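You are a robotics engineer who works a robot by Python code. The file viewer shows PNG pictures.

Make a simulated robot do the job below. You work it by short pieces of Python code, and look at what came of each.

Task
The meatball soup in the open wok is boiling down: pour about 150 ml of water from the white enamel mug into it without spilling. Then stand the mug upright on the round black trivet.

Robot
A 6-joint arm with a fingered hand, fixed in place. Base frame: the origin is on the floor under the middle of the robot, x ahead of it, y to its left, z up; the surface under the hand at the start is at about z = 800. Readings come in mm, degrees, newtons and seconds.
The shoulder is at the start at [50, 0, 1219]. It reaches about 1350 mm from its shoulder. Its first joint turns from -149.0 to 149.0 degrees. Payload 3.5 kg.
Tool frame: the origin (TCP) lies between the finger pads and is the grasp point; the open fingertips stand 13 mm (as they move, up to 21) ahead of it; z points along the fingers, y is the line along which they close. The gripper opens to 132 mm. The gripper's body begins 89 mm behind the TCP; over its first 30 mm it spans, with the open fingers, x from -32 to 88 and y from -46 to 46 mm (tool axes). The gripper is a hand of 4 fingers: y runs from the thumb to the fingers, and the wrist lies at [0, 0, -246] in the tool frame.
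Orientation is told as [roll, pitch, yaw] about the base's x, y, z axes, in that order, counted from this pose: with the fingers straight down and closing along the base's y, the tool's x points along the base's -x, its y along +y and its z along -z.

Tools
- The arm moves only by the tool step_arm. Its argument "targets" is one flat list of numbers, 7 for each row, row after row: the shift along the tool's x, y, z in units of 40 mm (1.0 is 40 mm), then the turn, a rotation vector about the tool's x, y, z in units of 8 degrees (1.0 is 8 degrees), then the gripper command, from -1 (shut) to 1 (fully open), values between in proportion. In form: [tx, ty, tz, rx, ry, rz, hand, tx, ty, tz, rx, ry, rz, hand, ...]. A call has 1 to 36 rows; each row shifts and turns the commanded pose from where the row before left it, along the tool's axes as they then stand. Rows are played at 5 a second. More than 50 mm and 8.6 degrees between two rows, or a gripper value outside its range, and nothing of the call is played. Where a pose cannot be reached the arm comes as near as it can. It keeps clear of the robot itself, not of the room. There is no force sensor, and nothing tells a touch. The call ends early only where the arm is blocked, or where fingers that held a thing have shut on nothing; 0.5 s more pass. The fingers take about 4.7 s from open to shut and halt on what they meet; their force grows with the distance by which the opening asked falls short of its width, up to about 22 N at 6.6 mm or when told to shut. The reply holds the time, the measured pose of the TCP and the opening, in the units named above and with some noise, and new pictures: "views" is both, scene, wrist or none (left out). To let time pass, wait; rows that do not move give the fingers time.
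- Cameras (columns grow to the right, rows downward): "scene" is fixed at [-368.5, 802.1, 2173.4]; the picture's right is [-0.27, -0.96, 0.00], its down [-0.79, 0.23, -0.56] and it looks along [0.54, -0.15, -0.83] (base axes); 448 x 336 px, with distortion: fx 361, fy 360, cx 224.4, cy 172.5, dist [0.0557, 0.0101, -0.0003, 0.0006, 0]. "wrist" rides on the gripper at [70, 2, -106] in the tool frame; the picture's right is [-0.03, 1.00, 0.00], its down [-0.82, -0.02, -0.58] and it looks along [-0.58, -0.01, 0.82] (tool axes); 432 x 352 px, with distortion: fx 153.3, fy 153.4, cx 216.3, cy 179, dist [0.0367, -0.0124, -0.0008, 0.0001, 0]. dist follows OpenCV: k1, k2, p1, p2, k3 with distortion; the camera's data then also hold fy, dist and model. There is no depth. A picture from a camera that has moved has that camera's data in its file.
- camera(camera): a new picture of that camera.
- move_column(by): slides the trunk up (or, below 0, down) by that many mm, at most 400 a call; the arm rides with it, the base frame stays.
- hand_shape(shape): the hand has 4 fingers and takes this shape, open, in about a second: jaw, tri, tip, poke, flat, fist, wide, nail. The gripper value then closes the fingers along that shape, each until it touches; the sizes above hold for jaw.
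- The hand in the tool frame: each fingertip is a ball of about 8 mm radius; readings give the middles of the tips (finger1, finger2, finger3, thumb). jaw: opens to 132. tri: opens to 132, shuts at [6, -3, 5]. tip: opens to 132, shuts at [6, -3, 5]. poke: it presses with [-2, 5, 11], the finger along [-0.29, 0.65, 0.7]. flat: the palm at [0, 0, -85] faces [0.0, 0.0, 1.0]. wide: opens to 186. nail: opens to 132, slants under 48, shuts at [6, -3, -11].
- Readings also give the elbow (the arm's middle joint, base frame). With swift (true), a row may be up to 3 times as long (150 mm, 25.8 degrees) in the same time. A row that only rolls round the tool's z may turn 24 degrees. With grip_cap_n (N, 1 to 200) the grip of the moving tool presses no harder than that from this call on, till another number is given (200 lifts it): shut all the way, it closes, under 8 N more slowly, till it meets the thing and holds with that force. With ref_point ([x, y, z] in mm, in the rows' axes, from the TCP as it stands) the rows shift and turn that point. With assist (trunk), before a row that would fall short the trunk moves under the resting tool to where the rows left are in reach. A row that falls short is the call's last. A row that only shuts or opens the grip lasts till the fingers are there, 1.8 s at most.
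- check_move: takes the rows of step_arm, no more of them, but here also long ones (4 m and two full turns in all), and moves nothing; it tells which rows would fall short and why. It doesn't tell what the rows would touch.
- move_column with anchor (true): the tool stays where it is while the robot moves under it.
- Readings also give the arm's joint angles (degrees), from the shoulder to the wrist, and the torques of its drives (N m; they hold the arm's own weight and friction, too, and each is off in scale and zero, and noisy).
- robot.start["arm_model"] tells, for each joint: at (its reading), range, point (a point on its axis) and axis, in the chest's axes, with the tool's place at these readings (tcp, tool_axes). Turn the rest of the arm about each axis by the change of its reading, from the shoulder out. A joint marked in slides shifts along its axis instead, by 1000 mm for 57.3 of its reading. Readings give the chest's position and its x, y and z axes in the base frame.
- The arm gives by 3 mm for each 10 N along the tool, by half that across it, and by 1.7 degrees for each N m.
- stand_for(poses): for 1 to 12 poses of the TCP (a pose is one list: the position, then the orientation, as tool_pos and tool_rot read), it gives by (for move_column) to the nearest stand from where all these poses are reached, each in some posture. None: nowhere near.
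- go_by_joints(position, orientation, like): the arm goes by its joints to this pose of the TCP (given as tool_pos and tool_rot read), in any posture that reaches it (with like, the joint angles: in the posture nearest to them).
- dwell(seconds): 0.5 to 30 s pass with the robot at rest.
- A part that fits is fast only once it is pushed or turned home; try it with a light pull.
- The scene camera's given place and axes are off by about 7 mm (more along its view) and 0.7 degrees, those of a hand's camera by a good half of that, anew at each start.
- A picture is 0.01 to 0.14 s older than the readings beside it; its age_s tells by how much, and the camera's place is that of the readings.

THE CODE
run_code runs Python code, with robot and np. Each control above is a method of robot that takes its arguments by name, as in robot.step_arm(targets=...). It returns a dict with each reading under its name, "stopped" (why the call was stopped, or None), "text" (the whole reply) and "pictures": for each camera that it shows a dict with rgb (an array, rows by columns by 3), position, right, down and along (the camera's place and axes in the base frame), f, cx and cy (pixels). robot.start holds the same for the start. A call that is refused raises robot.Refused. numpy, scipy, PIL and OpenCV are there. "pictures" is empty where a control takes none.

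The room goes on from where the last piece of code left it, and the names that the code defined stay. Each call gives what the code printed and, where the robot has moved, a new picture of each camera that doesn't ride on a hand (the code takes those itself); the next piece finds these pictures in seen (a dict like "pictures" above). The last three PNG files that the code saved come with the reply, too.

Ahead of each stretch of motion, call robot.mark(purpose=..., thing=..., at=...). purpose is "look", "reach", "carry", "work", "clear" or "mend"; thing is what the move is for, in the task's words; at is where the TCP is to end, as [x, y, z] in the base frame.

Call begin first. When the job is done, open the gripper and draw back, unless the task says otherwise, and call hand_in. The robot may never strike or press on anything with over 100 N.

Request:
begin()

```text
The code runs in /workdir/runs/start0.
t: 0.0
tool_pos: [963.3, 69.4, 972.9]
tool_rot: [0.0, 0.1, 0.0]
width: 132.1
shape: jaw
fingertips: [[18.2, 73.9, 4.7], [-17.9, 73.6, 4.7], [-17.3, -74.6, 5.0], [17.8, -74.8, 5.1]]
joint angles: [-4.4, 0.0, 10.9, 14.0, 0.0, -90.0, -85.6]
joint torques: [0.03, -0.15, 0.19, 0.29, -0.02, 0.0, 0.01]
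elbow: [860.8, 62.9, 1219.9]
trunk travel left (down, up): [-884.0, 86.0]
chest position: [-0.4, -0.2, 1219.3]
chest axes: [[1.0, 0.0, 0.0], [0.0, 1.0, 0.0], [0.0, 0.0, 1.0]]
at 0 s; pictures: scene
```

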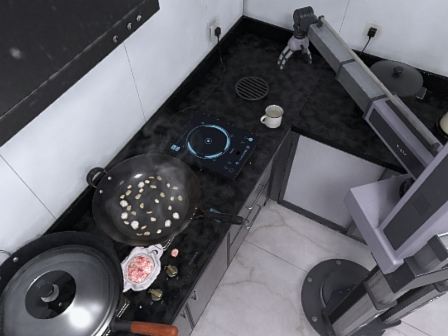

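```python
import json
from PIL import Image
s=robot.start
for k,v in s.items():
    if k not in('pictures','text'): print(k,v)
print(s['text'])
for k,v in s['pictures'].items():
    print(k,{a:b for a,b in v.items() if a!='rgb'})
r=robot.camera(camera='wrist')
w=r['pictures']['wrist']
print({a:b for a,b in w.items() if a!='rgb'})
sc=s['pictures']['scene']
Image.fromarray(sc['rgb']).resize((1344,1008),Image.LANCZOS).save('scene.png')
Image.fromarray(w['rgb']).resize((1296,1056),Image.LANCZOS).save('wrist.png')
```

```text
stopped None
t 0.0
tool_pos [963.3, 69.4, 972.9]
tool_rot [0.0, 0.1, 0.0]
width 132.1
shape jaw
fingertips [[18.2, 73.9, 4.7], [-17.9, 73.6, 4.7], [-17.3, -74.6, 5.0], [17.8, -74.8, 5.1]]
joint angles [-4.4, 0.0, 10.9, 14.0, 0.0, -90.0, -85.6]
joint torques [0.03, -0.15, 0.19, 0.29, -0.02, 0.0, 0.01]
elbow [860.8, 62.9, 1219.9]
trunk travel left (down, up) [-884.0, 86.0]
chest position [-0.4, -0.2, 1219.3]
chest axes [[1.0, 0.0, 0.0], [0.0, 1.0, 0.0], [0.0, 0.0, 1.0]]
arm_model {'at': [-4.38, 0.0, 10.94, 14.0, -0.01, -90.0, -85.62], 'range': [[-147.0, 147.0], [0.0, 0.0], [0.0, 18.0], [0.0, 18.0], [-164.0, 164.0], [-115.0, 115.0], [-172.0, 172.0]], 'point': [[50.0, 0.0, -110.0], [50.0, 0.0, 0.0], [599.3, 42.1, 0.0], [862.9, 62.3, 0.0], [862.9, 62.3, 0.0], [962.6, 70.0, 0.0], [962.6, 70.0, -65.0]], 'axis': [[0.0, 0.0, -1.0], [0.0, 0.0, 0.0], [0.9971, 0.0764, 0.0], [0.9971, 0.0764, 0.0], [0.9971, 0.0764, 0.0], [0.0764, -0.9971, 0.0001], [0.0, -0.0001, -1.0]], 'slides': [False, False, True, True, False, False, False], 'tcp': [962.6, 69.9, -246.4], 'tool_axes': [[-1.0, 0.0, 0.0], [0.0, 1.0, -0.0001], [0.0, -0.0001, -1.0]]}
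t: 0.0
tool_pos: [963.3, 69.4, 972.9]
tool_rot: [0.0, 0.1, 0.0]
width: 132.1
shape: jaw
fingertips: [[18.2, 73.9, 4.7], [-17.9, 73.6, 4.7], [-17.3, -74.6, 5.0], [17.8, -74.8, 5.1]]
joint angles: [-4.4, 0.0, 10.9, 14.0, 0.0, -90.0, -85.6]
joint torques: [0.03, -0.15, 0.19, 0.29, -0.02, 0.0, 0.01]
elbow: [860.8, 62.9, 1219.9]
trunk travel left (down, up): [-884.0, 86.0]
chest position: [-0.4, -0.2, 1219.3]
chest axes: [[1.0, 0.0, 0.0], [0.0, 1.0, 0.0], [0.0, 0.0, 1.0]]
scene {'position': array([-368.5,  802.1, 2173.4]), 'right': array([-0.2747, -0.9615,  0.    ]), 'down': array([-0.7945,  0.227 , -0.5633]), 'along': array([ 0.5416, -0.1547, -0.8263]), 'f': 361.0, 'cx': 224.4, 'cy': 172.5, 'fy': 360.0, 'dist': array([ 0.0557,  0.0101, -0.0003,  0.0006,  0.    ]), 'model': 'radial', 'age_s': 0.097}
wrist {'position': array([ 891.9,   70.9, 1079.8]), 'right': array([ 0.0247,  0.9997, -0.001 ]), 'down': array([ 0.8162, -0.0196,  0.5775]), 'along': array([ 0.5773, -0.0151, -0.8164]), 'f': 153.3, 'cx': 216.3, 'cy': 179.0, 'fy': 153.4, 'dist': array([ 0.0367, -0.0124, -0.0008,  0.0001,  0.    ]), 'model': 'radial', 'age_s': 0.047}
{'position': array([ 891.9,   70.9, 1079.8]), 'right': array([ 0.0247,  0.9997, -0.001 ]), 'down': array([ 0.8162, -0.0196,  0.5775]), 'along': array([ 0.5773, -0.0151, -0.8164]), 'f': 153.3, 'cx': 216.3, 'cy': 179.0, 'fy': 153.4, 'dist': array([ 0.0367, -0.0124, -0.0008,  0.0001,  0.    ]), 'model': 'radial', 'age_s': 0.047}
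at 0 s; pictures: scene.png, wrist.png
```

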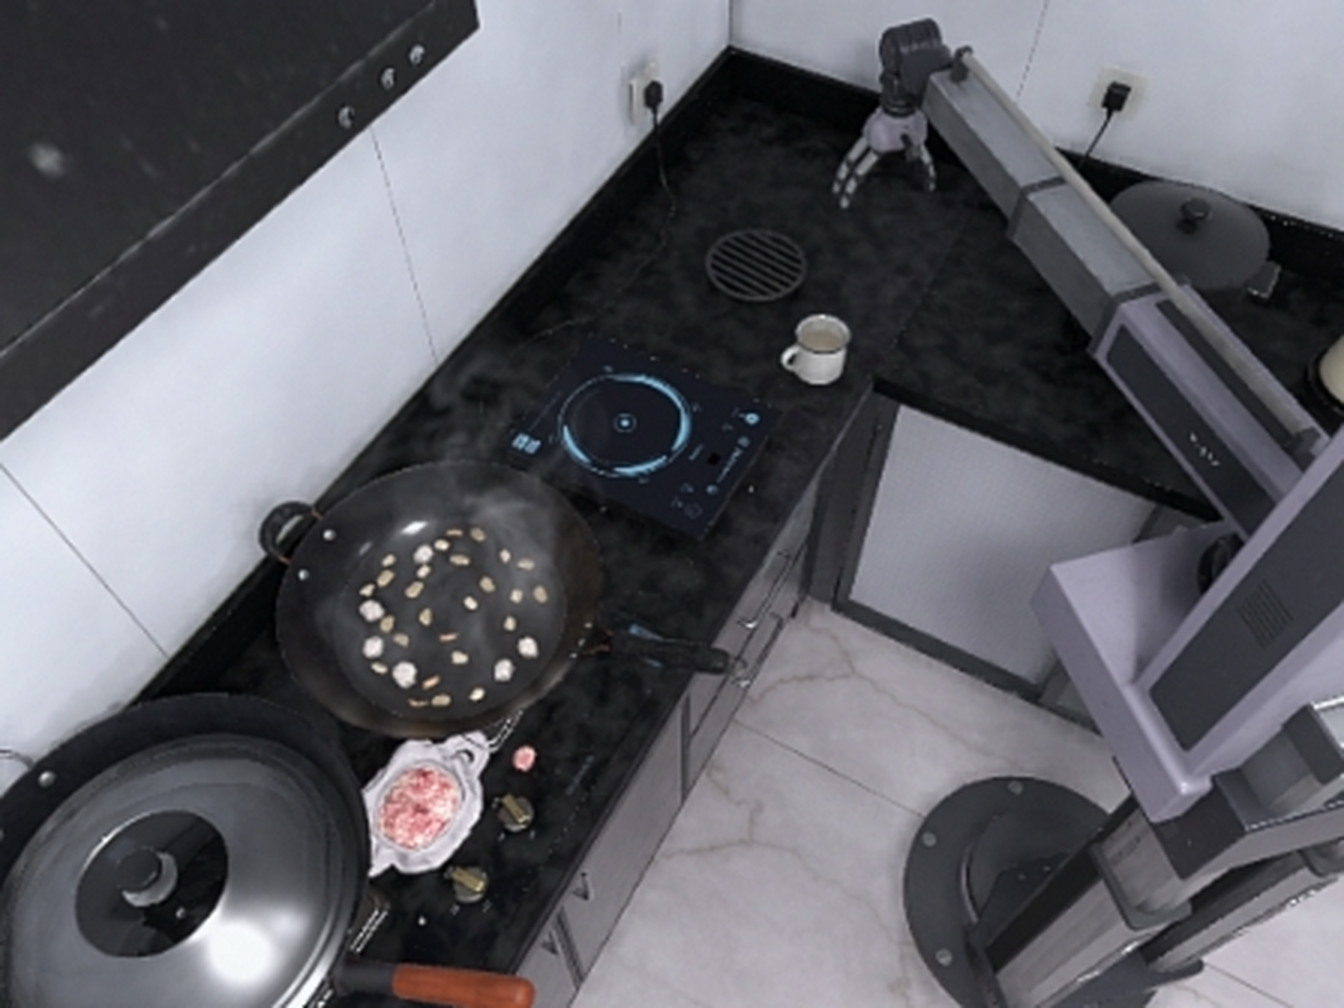

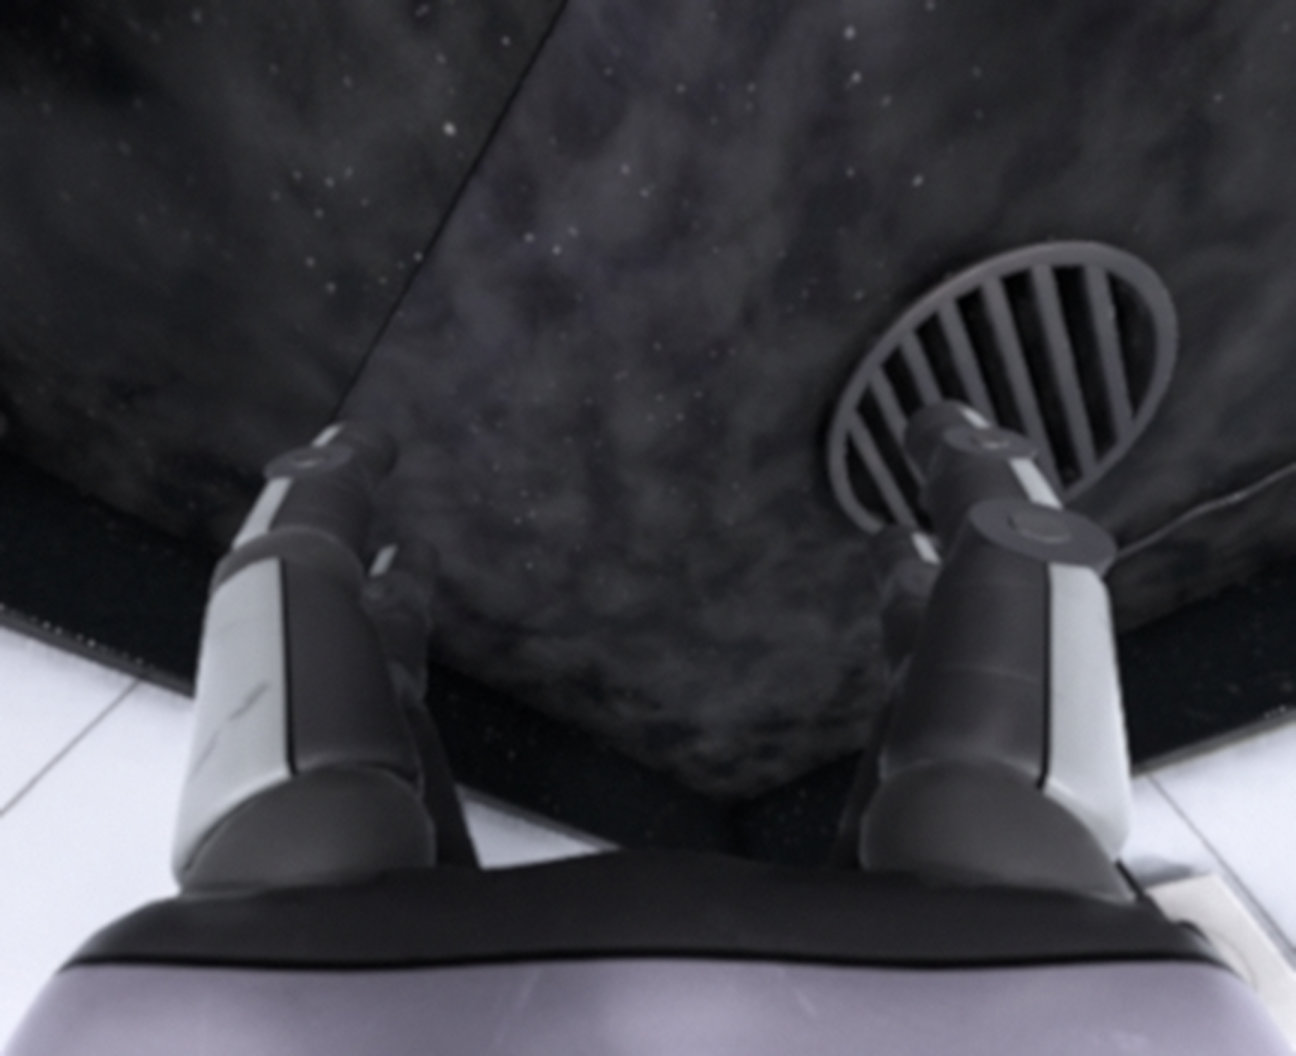

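```python
import cv2
from scipy.spatial.transform import Rotation as Rot
def K(c): return np.array([[c['f'],0,c['cx']],[0,c.get('fy',c['f']),c['cy']],[0,0,1.]])
def RC(c): return np.array([c['right'],c['down'],c['along']],float)
def ray(c,u,v):
    p=cv2.undistortPoints(np.array([[[u,v]]],float),K(c),np.array(c['dist'],float))[0,0]
    d=RC(c).T@np.array([p[0],p[1],1]); return d/np.linalg.norm(d)
def hit(c,u,v,z):
    d=ray(c,u,v); o=np.array(c['position']); return o+d*(z-o[2])/d[2]
def proj(c,P):
    P=np.atleast_2d(np.array(P,float)); X=(P-np.array(c['position']))@RC(c).T
    p,_=cv2.projectPoints(X,np.zeros(3),np.zeros(3),K(c),np.array(c['dist'],float)); return p[:,0]
def avg(cam,n=8):
    ims=[]
    for i in range(n):
        c=robot.camera(camera=cam)['pictures'][cam]; ims.append(c['rgb'].astype(float))
    c=dict(c); c['rgb']=np.mean(ims,0); return c
def crop(c,box,sc_,name,gamma=1.0,curves=()):
    im=np.clip(255*(np.array(c['rgb'],float)/255)**gamma,0,255).astype(np.uint8)
    x0,y0,x1,y1=box
    im=cv2.resize(im[y0:y1,x0:x1],None,fx=sc_,fy=sc_,interpolation=cv2.INTER_CUBIC)
    for cu in curves:
        p=proj(c,cu); p=(p-[x0,y0]+0.5)*sc_-0.5
        for q in p: cv2.circle(im,(int(round(q[0])),int(round(q[1]))),1,(255,0,0),-1)
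    Image.fromarray(im).save(name)
S0=avg('scene',12); W0=avg('wrist',6)
crop(S0,(250,95,300,140),20,'mug.png')
crop(S0,(225,65,280,110),18,'triv.png',0.6)
crop(S0,(75,135,260,270),7,'wok.png',0.6)
for n,(u,v,z) in dict(triv=(251.5,88,810),mugtop=(274,110.5,885),mugb=(273,122,800),wok=(146,199,930)).items(): print(n,hit(S0,u,v,z))
print(hit(W0,335,130,810))
print(robot.camera(camera='scene')['text'])
```

```text
triv [1019.03111222  253.12464632  810.        ]
mugtop [762.39014358 227.53127293 885.        ]
mugb [763.13213293 222.25123265 800.        ]
wok [409.30762745 902.79025979 930.        ]
[984.06093995 273.71502726 810.        ]
taken
at 0 s; pictures: mug.png, triv.png, wok.png
```

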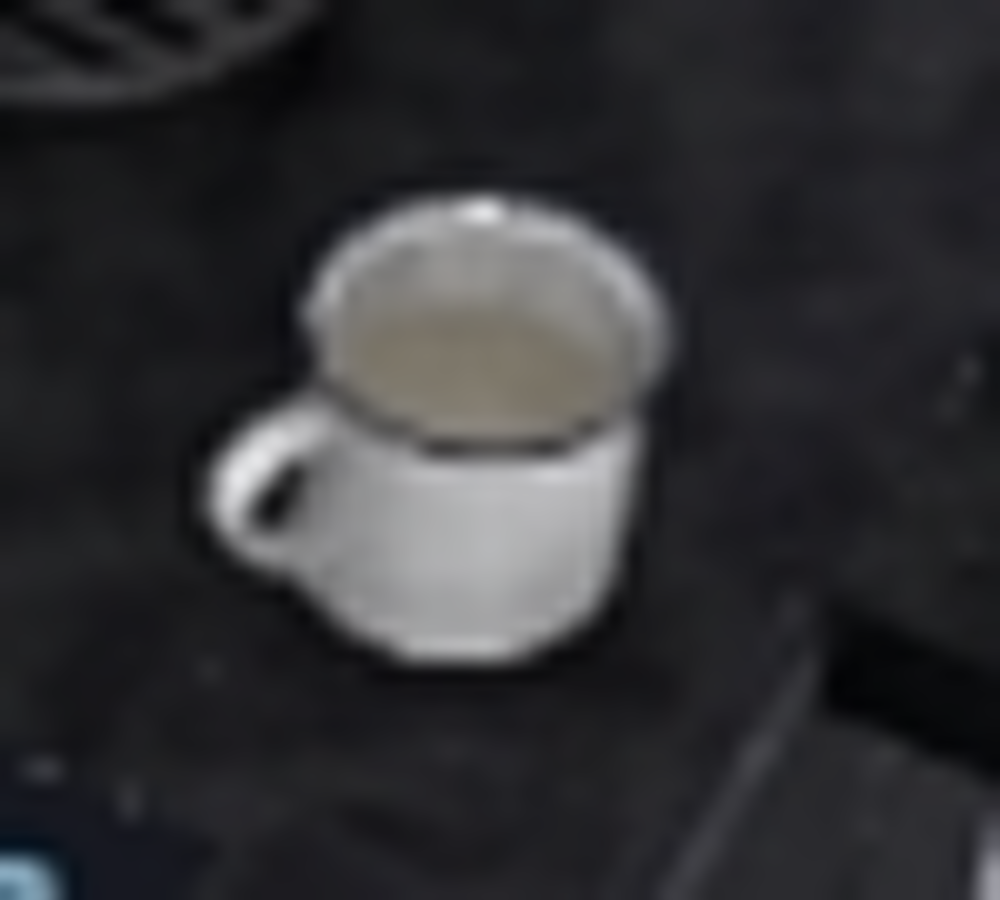

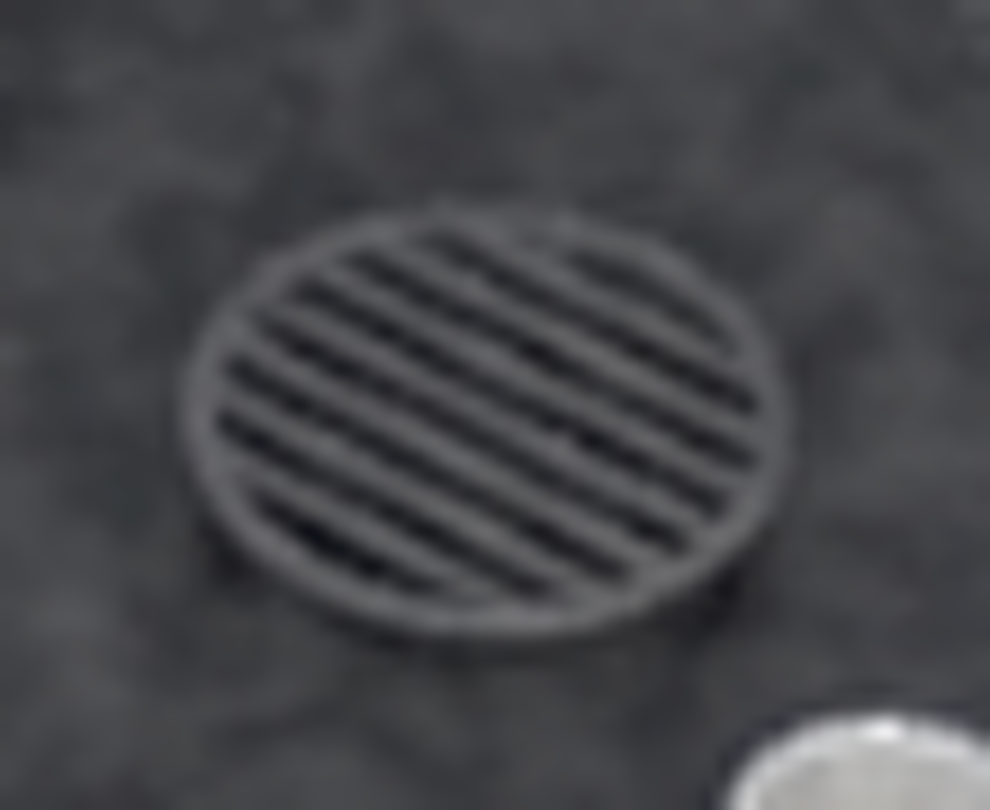

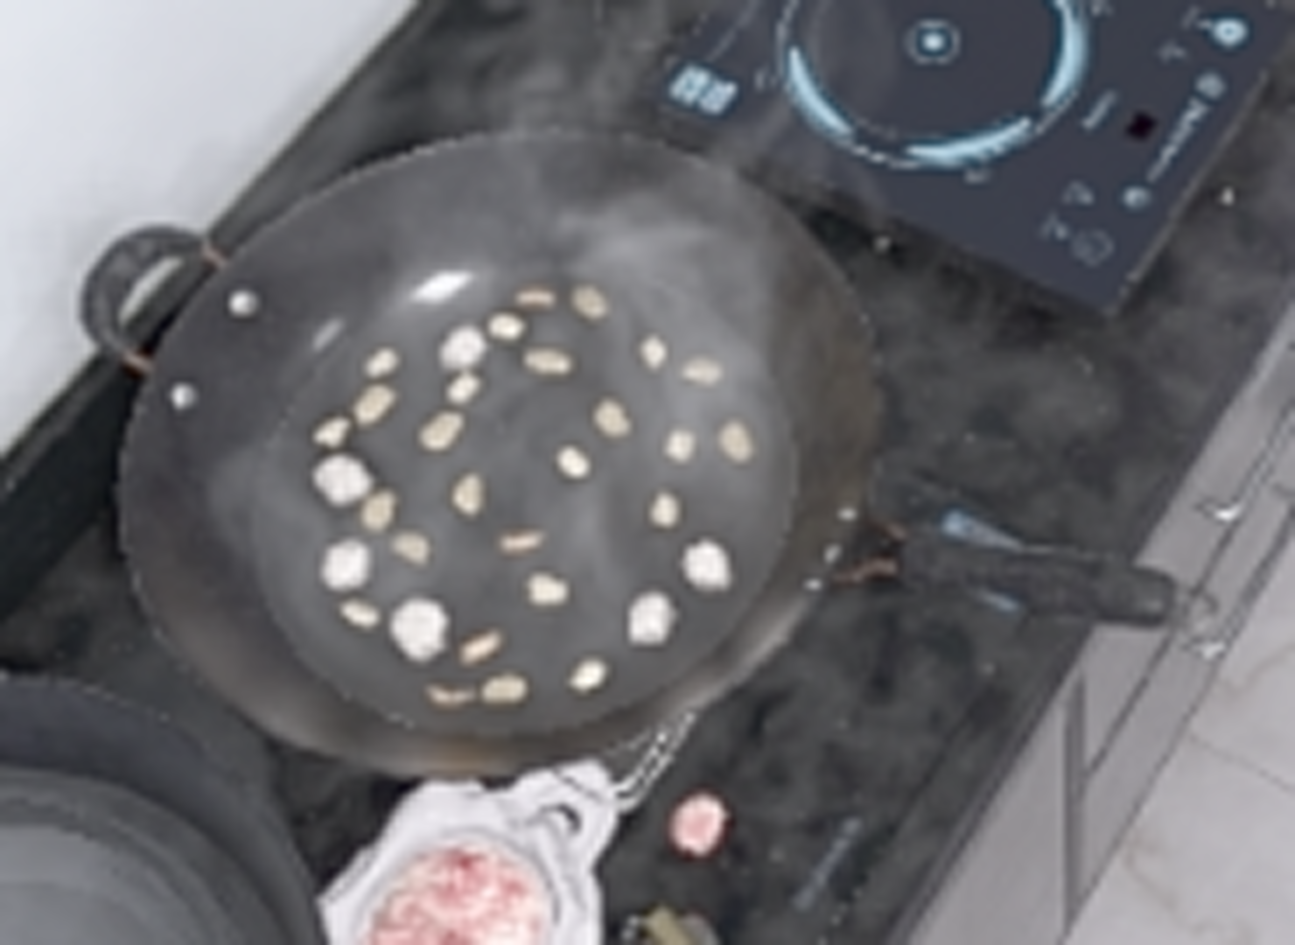

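```python
from scipy.optimize import least_squares
def uncrop(pts,box,s): return (np.array(pts,float)+0.5)/s-0.5+np.array(box[:2])
def fitc(c,pts,z):
    P=np.array([hit(c,u,v,z)[:2] for u,v in pts])
    r=least_squares(lambda q:np.linalg.norm(P-q[:2],axis=1)-q[2],[*P.mean(0),50]); return r.x.round(1),np.std(r.fun).round(2)
def circ(x,y,z,r,n=90):
    a=np.linspace(0,2*np.pi,n,endpoint=False); return np.c_[x+r*np.cos(a),y+r*np.sin(a),np.full(n,z)]
tS=uncrop([(183,410),(230,298),(330,235),(480,205),(620,230),(730,295),(792,420),(750,535),(650,605),(490,638),(340,610),(230,530)],(225,65),18)
tW=uncrop([(827,450),(845,385),(900,318),(970,268),(1060,241),(1130,255),(1170,300),(1177,350),(1150,425),(1100,480),(840,505)],(0,0),3)
for z in (800,810,820,830): print(z,fitc(S0,tS,z),fitc(W0,tW,z))
mS=uncrop([(303,320),(340,250),(400,210),(485,195),(570,212),(640,262),(672,335),(645,400),(580,445),(490,458),(400,440),(335,395)],(250,95),20)
for z in (870,880,890,900): print('mug',z,fitc(S0,mS,z))
bS=uncrop([(310,585),(350,630),(410,660),(470,667),(530,660),(585,625),(615,575)],(250,95),20)
print('base',fitc(S0,bS,803))
wS=uncrop([(120,480),(150,365),(230,255),(330,185),(440,143),(560,128),(690,155),(800,225),(865,320),(882,400),(800,615),(700,705),(450,780),(300,745),(190,670),(135,580)],(75,135),7)
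for z in (900,930,960,990): print('wok',z,fitc(S0,wS,z))
lS=uncrop([(250,520),(275,430),(280,620),(360,700),(480,735),(600,710),(700,650),(775,550),(795,460),(765,370)],(75,135),7)
for z in (860,880,900,930): print('liq',z,fitc(S0,lS,z))
R0=np.diag([-1.,1,-1])
def toR(rpy): return Rot.from_euler('xyz',rpy,degrees=True).as_matrix()@R0
def toRPY(R): return Rot.from_matrix(R@R0.T).as_euler('xyz',degrees=True)
tips=np.array(s['tool_pos'])+np.array(s['fingertips'])@toR(s['tool_rot']).T
crop(S0,(265,0,335,80),12,'hand.png',0.7,[tips,[[962.6,70,1219.3]]])
for n,(u,v,z) in dict(corner=(243,33,800),inner=(291,126,800),edge=(172,325,800),hend=(243,220,980),hood=(160,10,1500),hood2=(0,146,1500),hoodb=(160,10,1600),hood2b=(0,146,1600)).items(): print(n,hit(S0,u,v,z))
```

```text
800 (array([1031.8,  247.9,   93.2]), np.float64(0.91)) (array([1009.8,  279.5,   97.3]), np.float64(0.72))
810 (array([1021.6,  251.9,   92.5]), np.float64(0.9)) (array([1005.5,  272. ,   93.8]), np.float64(0.7))
820 (array([1011.4,  256. ,   91.8]), np.float64(0.89)) (array([1001.3,  264.6,   90.4]), np.float64(0.67))
830 (array([1001.2,  260. ,   91.2]), np.float64(0.89)) (array([997.1, 257.1,  86.9]), np.float64(0.65))
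mug 870 (array([773.6, 222. ,  44.6]), np.float64(0.63))
mug 880 (array([764.9, 226.4,  44.3]), np.float64(0.62))
mug 890 (array([756.1, 230.9,  44. ]), np.float64(0.62))
mug 900 (array([747.3, 235.3,  43.6]), np.float64(0.61))
base (array([761.7, 226.3,  39.9]), np.float64(0.26))
wok 900 (array([444.2, 899. , 217.8]), np.float64(0.88))
wok 930 (array([425. , 896.7, 212.7]), np.float64(0.86))
wok 960 (array([405.9, 894.4, 207.6]), np.float64(0.84))
wok 990 (array([386.7, 892.1, 202.4]), np.float64(0.82))
liq 860 (array([427.4, 897.7, 158.1]), np.float64(1.28))
liq 880 (array([415.3, 896.2, 155.7]), np.float64(1.26))
liq 900 (array([403.2, 894.8, 153.3]), np.float64(1.24))
liq 930 (array([385. , 892.6, 149.7]), np.float64(1.21))
corner [1506.44708952  147.11923716  800.        ]
inner [712.65138269 144.84356304 800.        ]
edge [-47.76846313 903.7204245  800.        ]
hend [191.72154286 571.17920209 980.        ]
hood [ 736.04557203  700.98326713 1500.        ]
hood2 [ 287.91117492 1157.05128963 1500.        ]
hoodb [ 572.02039056  715.99911698 1600.        ]
hood2b [ 190.43401797 1104.34097041 1600.        ]
at 0 s; pictures: hand.png
```

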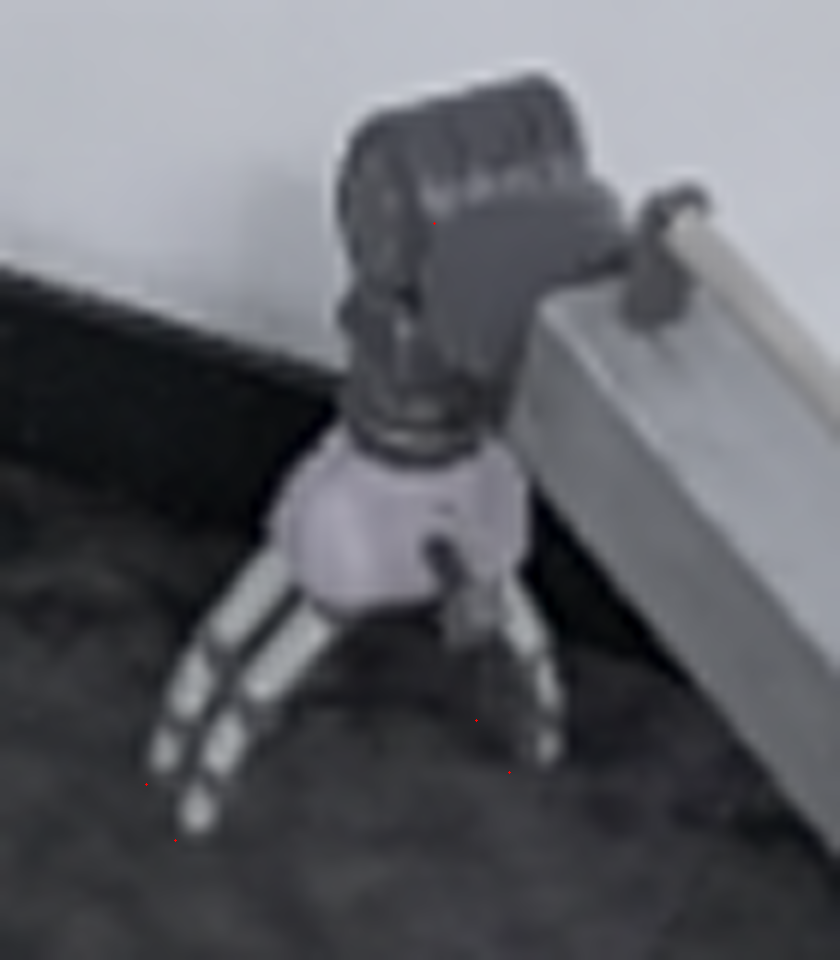

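```python
for z in (840,850,860):
    h=hit(S0,*uncrop([(215,490)],(250,95),20)[0],z); d=h[:2]-[762,227]; print(z,h,np.linalg.norm(d),np.degrees(np.arctan2(d[1],d[0])))
def Rap(a,p):
    a,p=np.radians([a,p]); z=np.array([np.cos(a)*np.cos(p),np.sin(a)*np.cos(p),-np.sin(p)]); x=np.array([np.cos(a)*np.sin(p),np.sin(a)*np.sin(p),np.cos(p)])
    return np.c_[x,np.cross(z,x),z]
def rows_from(p0,Ra,poses,g):
    rows=[];p=np.array(p0,float);R=Ra
    for i,(q,Q) in enumerate(poses):
        t=R.T@(np.array(q)-p)/40; rv=Rot.from_matrix(R.T@Q).as_rotvec(degrees=True)/8
        rows.append([*t,*rv,g[i] if np.ndim(g) else g]); p=np.array(q,float);R=Q
    rows=np.array(rows); print('rows',len(rows),'max mm',(40*np.linalg.norm(rows[:,:3],axis=1)).max().round(1),'max deg',(8*np.linalg.norm(rows[:,3:6],axis=1)).max().round(1))
    return rows
def flat(rows): return [float(x) for x in np.ravel(rows)]
def trap(n,f=0.25):
    t=(np.arange(n)+0.5)/n; v=np.minimum(1,np.minimum(t,1-t)/f); v=np.sin(v*np.pi/2)**1.5; return np.cumsum(v)/v.sum()
def bez(P,s):
    P=[np.array(p,float) for p in P]
    while len(P)>1: P=[a+(b-a)*s for a,b in zip(P[:-1],P[1:])]
    return P[0]
cp=np.array([962.9,69.7,972.9]); cR=Rap(180,90)
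A=68;PT=30
mug=np.array([762,236,845.])
pre=mug-Rap(A,PT)[:,2]*95+[0,0,15]
print(pre)
poses=[(bez([cp,[850,70,985],[720,110,965],pre],u),Rap(180+(A-180)*u,90+(PT-90)*u)) for u in trap(20,0.2)]
rows=rows_from(cp,cR,poses,1)
print(robot.check_move(targets=flat(rows))['text'])
```

```text
840 [766.24848907 292.84233348 840.        ] 65.97925839152914 86.30809701413365
850 [757.73830092 296.66157502 850.        ] 69.79181265253243 93.50083141183914
860 [749.22811276 300.48081656 860.        ] 74.58251474427611 99.86021738426612
[731.1802115  159.71834666 907.5       ]
rows 20 max mm 20.9 max deg 7.7
would fall short: row 6, 7, 8, 9, 10, 11, 12, 13, 14, 15, 16, 17, 18, 19 (row 6: the arm can't take that pose from this posture; short by 21.0 mm and 8.0 degrees; no clear posture reaches the last pose from here; with assist the robot looks for a place from which the rows are in reach)
fingertips at the last pose, as now bent (base frame): [[805.0, 145.0, 920.0], [798.0, 128.0, 889.0], [661.0, 183.0, 889.0], [667.0, 200.0, 920.0]]
at 0 s; pictures: scene
```

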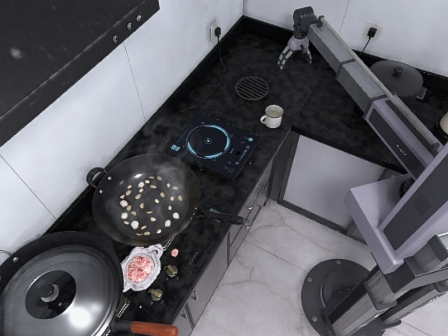

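```python
def chk(rows):
    t=robot.check_move(targets=flat(rows))['text']; print(t.split('fingertips')[0])
chk([[0,0,0.125,0,0,0,1]]*30)
chk([[0,0,-0.125,0,0,0,1]]*30)
chk([[0.5,0,0,0,0,0,1]]*30)
chk([[0,0,0,0,0,1,1]]*20)
for q,Q in poses: print(q.round(),(q-246.4*Q[:,2]).round())
print(robot.stand_for(poses=[[*map(float,pre),*map(float,toRPY(Rap(A,PT)))]]))
```

```text
would fall short: row 1, 2, 3, 4, 5, 6, 7, 8, 9, 10, 11, 12, 13, 14, 15, 16, 17, 18, 19, 20, 21, 22, 23, 24, 25, 26, 27, 28, 29, 30 (row 1: the arm can't take that pose from this posture; short by 5.0 mm and 0.0 degrees; the last pose is in reach with the trunk moved by -150.0 mm; with assist the robot looks for a place from which the rows are in reach)

would fall short: row 1, 2, 3, 4, 5, 6, 7, 8, 9, 10, 11, 12, 13, 14, 15, 16, 17, 18, 19, 20, 21, 22, 23, 24, 25, 26, 27, 28, 29, 30 (row 1: the arm can't take that pose from this posture; short by 5.0 mm and 0.0 degrees; no clear posture reaches the last pose from here; with assist the robot looks for a place from which the rows are in reach)

would fall short: row 22, 23, 24, 25, 26, 27, 28, 29, 30 (row 22: joint 2, 3 at its end (1 is at the shoulder); short by 10.0 mm and 0.0 degrees; no clear posture reaches the last pose from here; with assist the robot looks for a place from which the rows are in reach)

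every row is in reach

[961.  70. 973.] [ 962.   70. 1219.]
[953.  70. 974.] [ 960.   69. 1220.]
[937.  70. 975.] [ 956.   68. 1221.]
[916.  72. 976.] [ 950.   63. 1220.]
[896.  74. 976.] [ 942.   55. 1217.]
[875.  77. 976.] [ 933.   46. 1213.]
[855.  81. 975.] [ 921.   34. 1207.]
[836.  85. 973.] [ 906.   21. 1200.]
[818.  91. 970.] [ 889.    8. 1191.]
[801.  96. 966.] [ 869.   -6. 1180.]
[785. 102. 962.] [ 847.  -19. 1167.]
[771. 109. 957.] [ 823.  -31. 1153.]
[758. 116. 951.] [ 796.  -41. 1137.]
[748. 124. 944.] [ 768.  -48. 1120.]
[740. 132. 937.] [ 740.  -52. 1101.]
[734. 140. 929.] [ 711.  -52. 1081.]
[731. 148. 920.] [ 684.  -49. 1060.]
[731. 155. 913.] [ 664.  -43. 1043.]
[731. 159. 908.] [ 653.  -39. 1033.]
[731. 160. 908.] [ 651.  -38. 1031.]
{'stopped': None, 'text': 'by: None', 'by': None, 'pictures': {}}
at 0 s; pictures: scene
```

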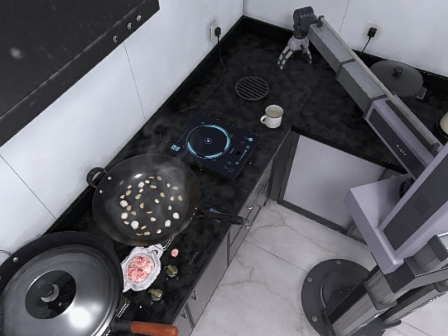

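```python
L=246.4
A=58;PT=25
fw=np.array([np.cos(np.radians(A)),np.sin(np.radians(A)),0])
cR=Rap(180,90); cw=np.array([962.6,69.8,1219.3]); cp=cw+L*cR[:,2]
Rg=Rap(A,PT)
w1=np.array([762,236,0.])-fw*(72+L*np.cos(np.radians(PT))); w1[2]=cw[2]
poses=[]
for u in trap(22,0.2):
    Q=Rap(180+(A-180)*u,90+(PT-90)*u); poses.append((cw+(w1-cw)*u+L*Q[:,2],Q))
rows=rows_from(cp,cR,poses,1)
print(np.array([p for p,_ in poses]).round()[::3])
t=robot.check_move(targets=flat(rows))['text'];print(t)
if t.startswith('every row'):
    robot.mark(purpose='reach',thing='white enamel mug',at=[760,232,844])
    r=robot.step_arm(targets=flat(rows),views='none'); print(r['text']); cp,cR=poses[-1]; print(cp,toRPY(cR))
    W1=avg('wrist',8); crop(W1,(0,0,432,352),3,'wrist.png')
```

```text
rows 22 max mm 33.3 max deg 7.6
[[ 960.   69.  973.]
 [ 891.   68.  975.]
 [ 799.   89.  985.]
 [ 734.  129. 1004.]
 [ 702.  170. 1030.]
 [ 701.  194. 1062.]
 [ 717.  187. 1100.]
 [ 724.  175. 1115.]]
every row is in reach
fingertips at the last pose, as now bent (base frame): [[793.0, 146.0, 1129.0], [785.0, 133.0, 1096.0], [660.0, 212.0, 1097.0], [668.0, 225.0, 1129.0]]
t: 4.9
tool_pos: [723.6, 174.5, 1114.7]
tool_rot: [-0.2, 65.0, -122.2]
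width: 132.1
shape: jaw
fingertips: [[18.2, 73.9, 4.7], [-17.9, 73.6, 4.7], [-17.3, -74.6, 5.0], [17.8, -74.8, 5.1]]
joint angles: [1.5, 0.0, 0.8, 3.5, 61.5, -62.5, 14.2]
joint torques: [-0.43, -0.15, 0.43, 0.37, 0.82, 0.34, 0.04]
elbow: [505.3, -13.0, 1222.1]
joints allow a turn about the tool's z of: [150.0, -180.0]
trunk travel left (down, up): [-884.0, 86.0]
chest position: [-0.5, -0.2, 1219.1]
chest axes: [[1.0, 0.0, 0.0001], [0.0, 1.0, 0.0], [-0.0001, 0.0, 1.0]]
[ 723.84581298  174.94053708 1115.16686031] [   0.   65. -122.]
at 5 s; pictures: scene, wrist.png
```

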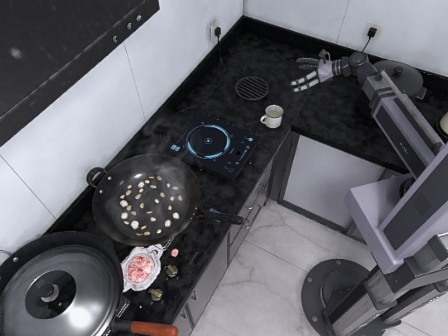

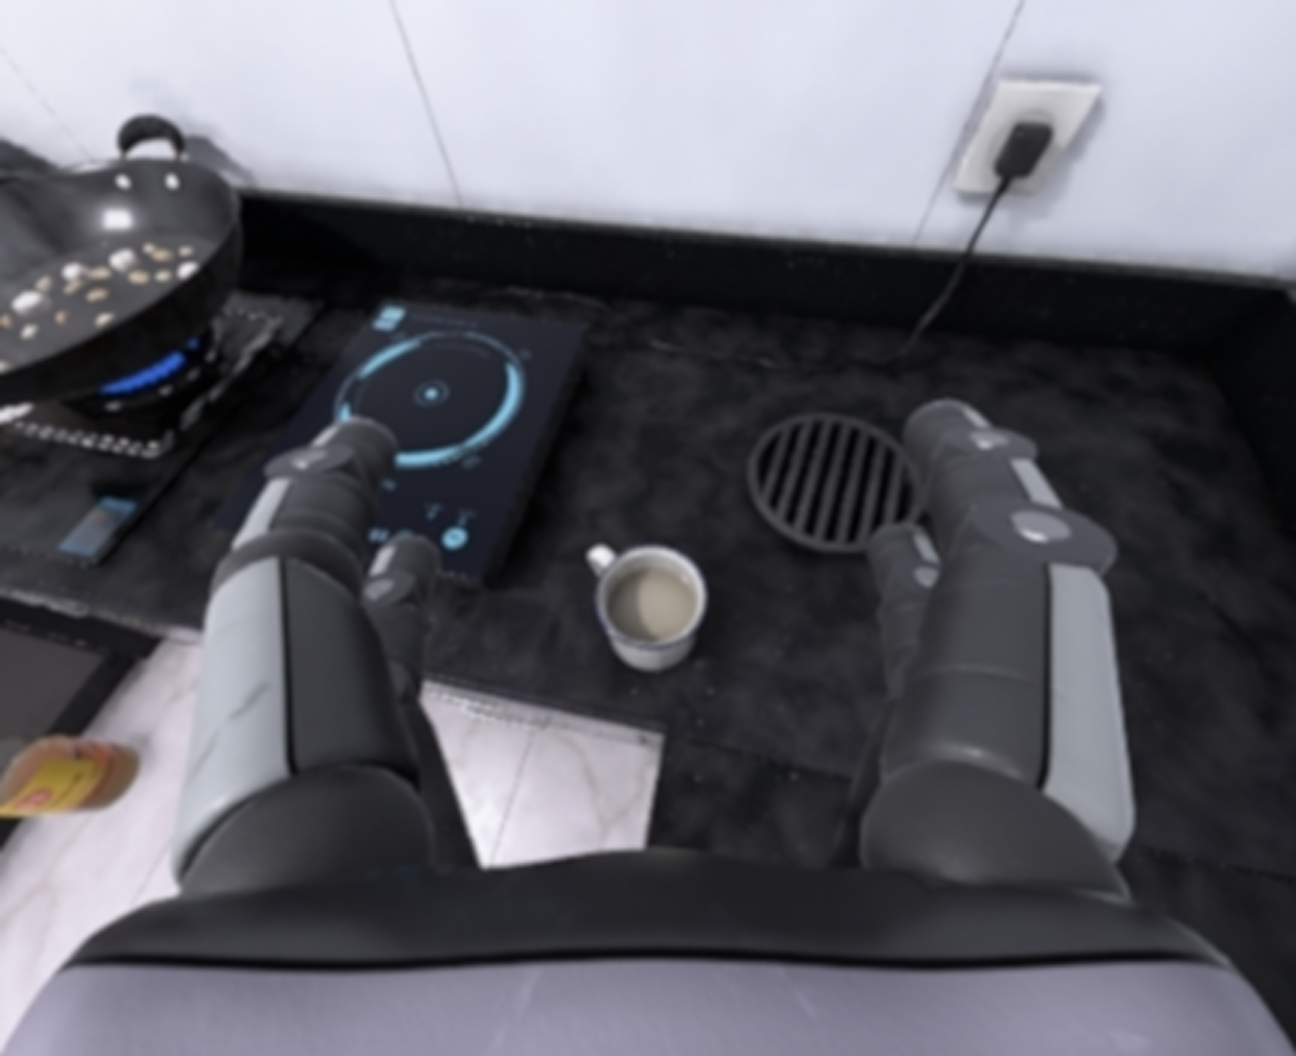

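```python
S1=avg('scene',8)
crop(W1,(190,175,245,230),18,'mug.png')
crop(W1,(0,30,110,160),8,'wok.png',0.7)
mW1=uncrop([(595,598),(610,562),(650,545),(690,562),(708,598),(692,634),(650,648),(612,634)],(0,0),3)
for z in (870,880,890): print('mug',z,fitc(W1,mW1,z))
tW1=uncrop([(748,465),(765,430),(820,413),(880,428),(845,553),(790,538),(757,503)],(0,0),3)
for z in (800,810,820,830): print(z,fitc(W1,tW1,z),fitc(W0,tW,z))
def tri(obs):
    Am=np.zeros((3,3));b=np.zeros(3)
    for c,(u,v) in obs:
        d=ray(c,u,v);M=np.eye(3)-np.outer(d,d);Am+=M;b+=M@c['position']
    P=np.linalg.solve(Am,b); return P.round(1),[(proj(c,P)[0]-uv).round(1) for c,uv in obs]
print('rivet',tri([(W1,uncrop((172,181),(0,0),3)),(S0,uncrop((242,302),(75,135),7))]))
print('rivet',tri([(W1,uncrop((124,181),(0,0),3)),(S0,uncrop((182,396),(75,135),7))]))
print('cook',tri([(W1,uncrop((431,393),(0,0),3)),(S0,uncrop((933,41),(75,135),7))]))
print('corner',tri([(W1,uncrop((662,735),(0,0),3)),(S0,uncrop((875,378),(0,0),3))]))
tips=np.array(r['tool_pos'])+np.array(r['fingertips'])@toR(r['tool_rot']).T
crop(S1,(280,40,370,110),12,'hand.png',0.7,[tips])
print(hit(S0,351,190,1110),hit(S0,351,190,1050))
```

```text
mug 870 (array([763.9, 246.1,  45.9]), np.float64(0.83))
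mug 880 (array([761.8, 242.5,  44.6]), np.float64(0.8))
mug 890 (array([759.7, 238.8,  43.3]), np.float64(0.78))
800 (array([1027.9,  278.5,   97.5]), np.float64(1.17)) (array([1009.8,  279.5,   97.3]), np.float64(0.72))
810 (array([1019.9,  274.6,   95.2]), np.float64(1.14)) (array([1005.5,  272. ,   93.8]), np.float64(0.7))
820 (array([1011.9,  270.8,   92.9]), np.float64(1.11)) (array([1001.3,  264.6,   90.4]), np.float64(0.67))
830 (array([1003.9,  267. ,   90.6]), np.float64(1.09)) (array([997.1, 257.1,  86.9]), np.float64(0.65))
rivet (array([ 545.4, 1030.1,  939.4]), [array([-0. ,  0.2]), array([-0.1, -0.1])])
rivet (array([ 491.5, 1069.7,  938.6]), [array([-0.1,  0.4]), array([-0.2, -0.3])])
cook (array([690.2, 581.6, 861.6]), [array([-0.2,  0.6]), array([-0.3, -0.4])])
corner (array([711.9, 152.3, 809.6]), [array([-0.3,  3.2]), array([-1.4, -0.5])])
[ 139.37454058  206.08007956 1110.        ] [ 168.03024158  172.45096989 1050.        ]
at 5 s; pictures: mug.png, wok.png, hand.png
```

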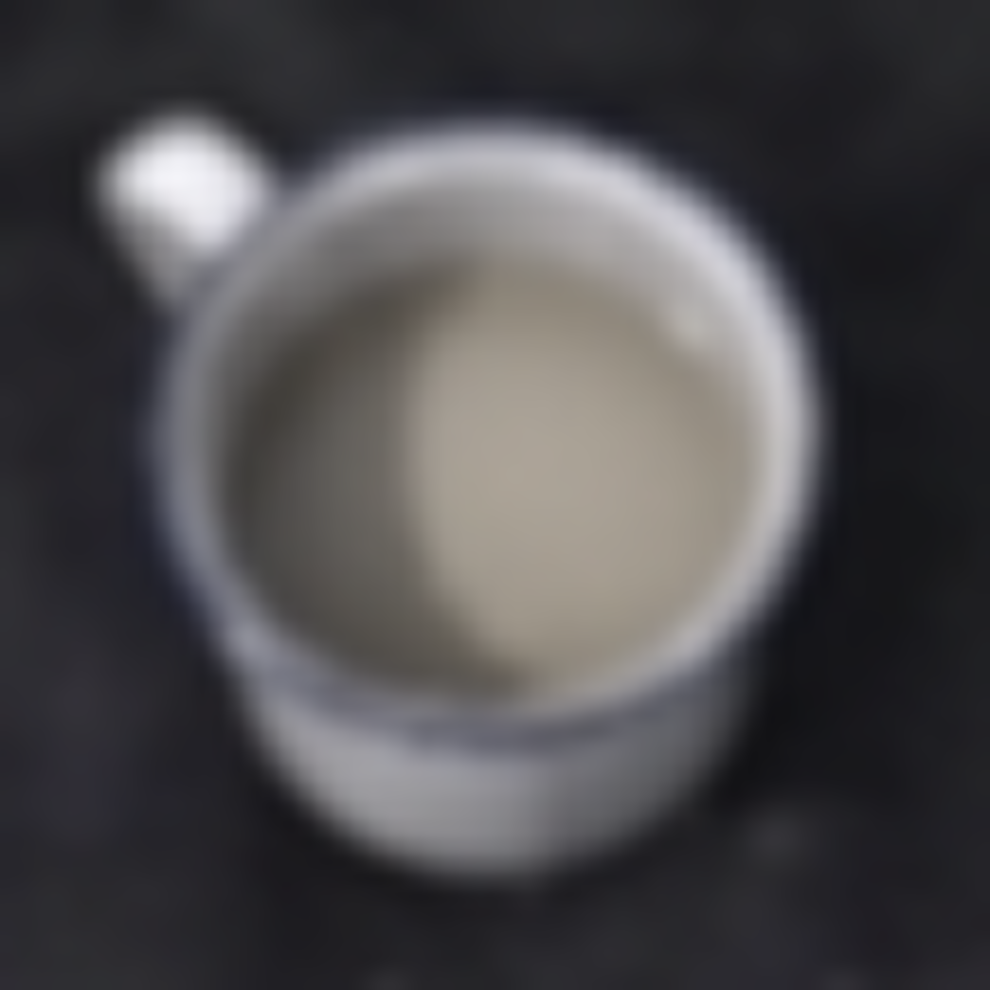

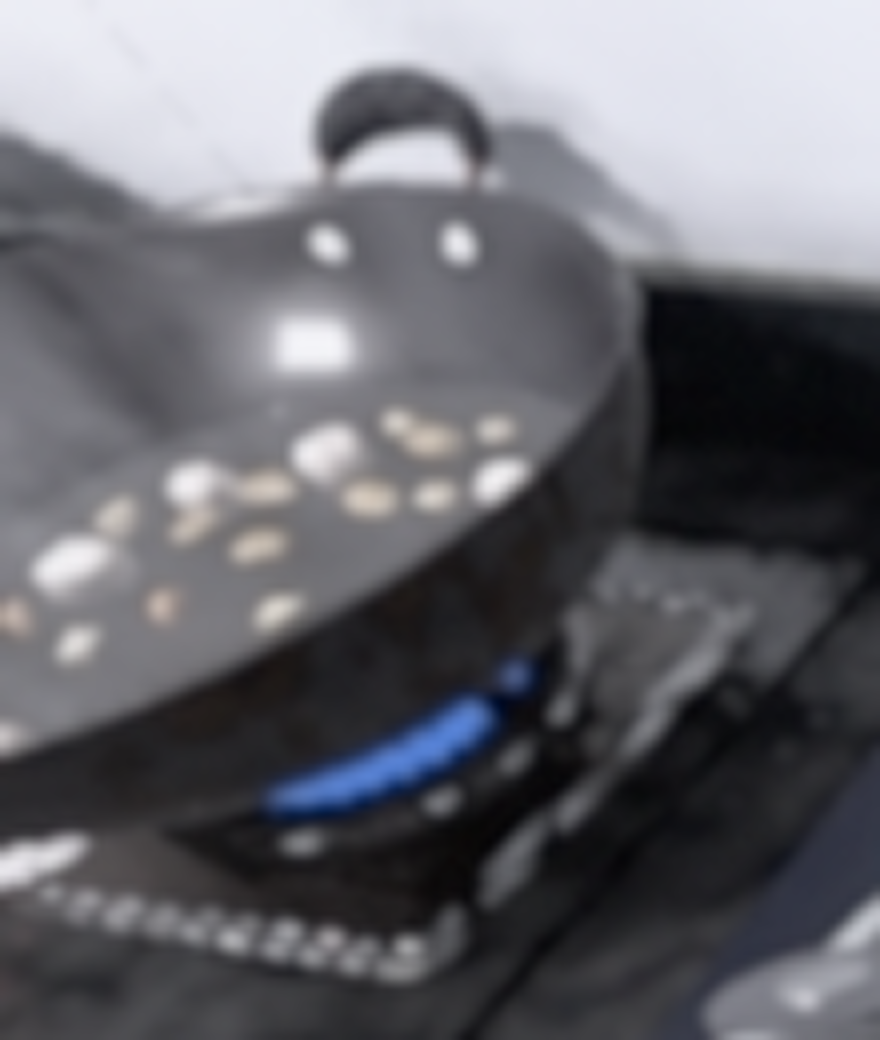

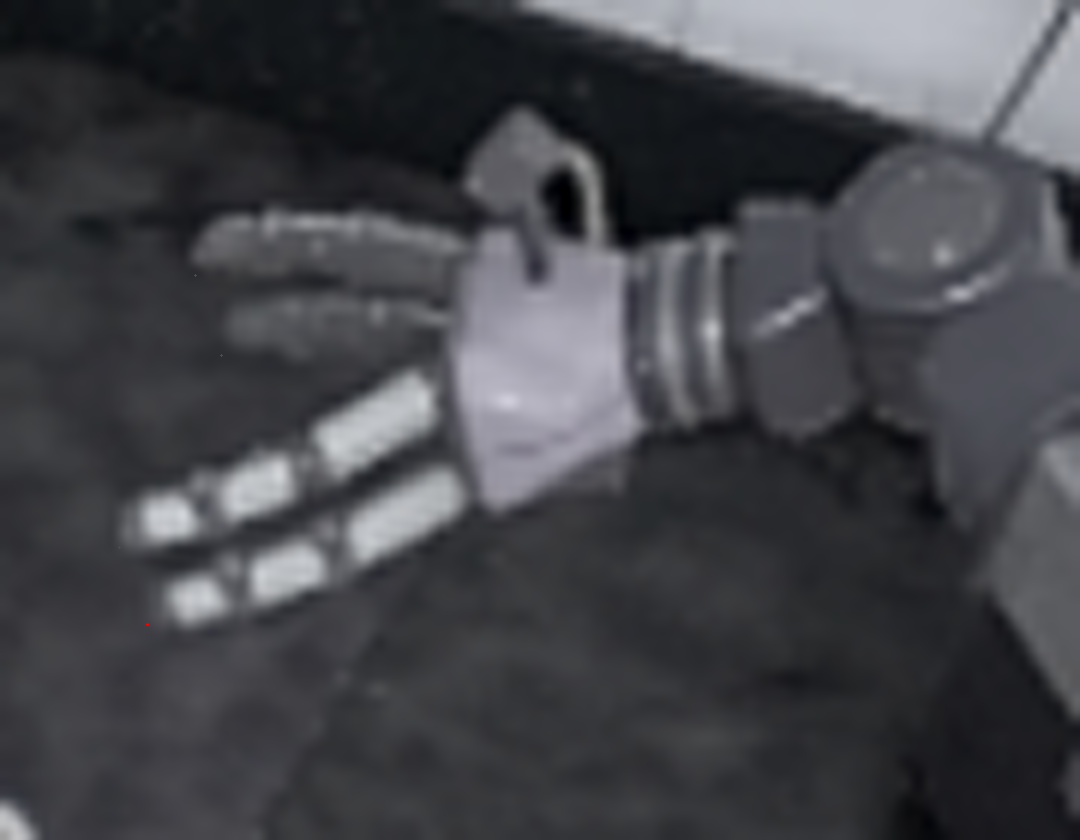

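```python
robot.mark(purpose='reach',thing='white enamel mug',at=[759,237,844])
r=robot.move_column(by=-271); print(r['text'])
W2=avg('wrist',10); crop(W2,(0,0,432,352),3,'wrist.png')
crop(W2,(145,70,285,220),7,'mug.png')
```

```text
t: 8.5
tool_pos: [723.3, 174.8, 843.1]
tool_rot: [-0.2, 65.0, -122.1]
width: 132.1
shape: jaw
fingertips: [[18.2, 73.9, 4.7], [-17.9, 73.6, 4.7], [-17.3, -74.6, 5.0], [17.8, -74.8, 5.1]]
joint angles: [1.4, 0.0, 0.8, 3.5, 61.5, -62.6, 14.1]
joint torques: [-0.32, -0.14, 0.15, 0.2, 0.8, 0.24, 0.07]
elbow: [506.3, -9.9, 947.5]
trunk travel left (down, up): [-613.0, 357.0]
chest position: [1.2, 0.1, 949.6]
chest axes: [[1.0, 0.0, 0.0], [0.0, 1.0, 0.0], [0.0, 0.0, 1.0]]
at 8 s; pictures: scene, wrist.png, mug.png
```

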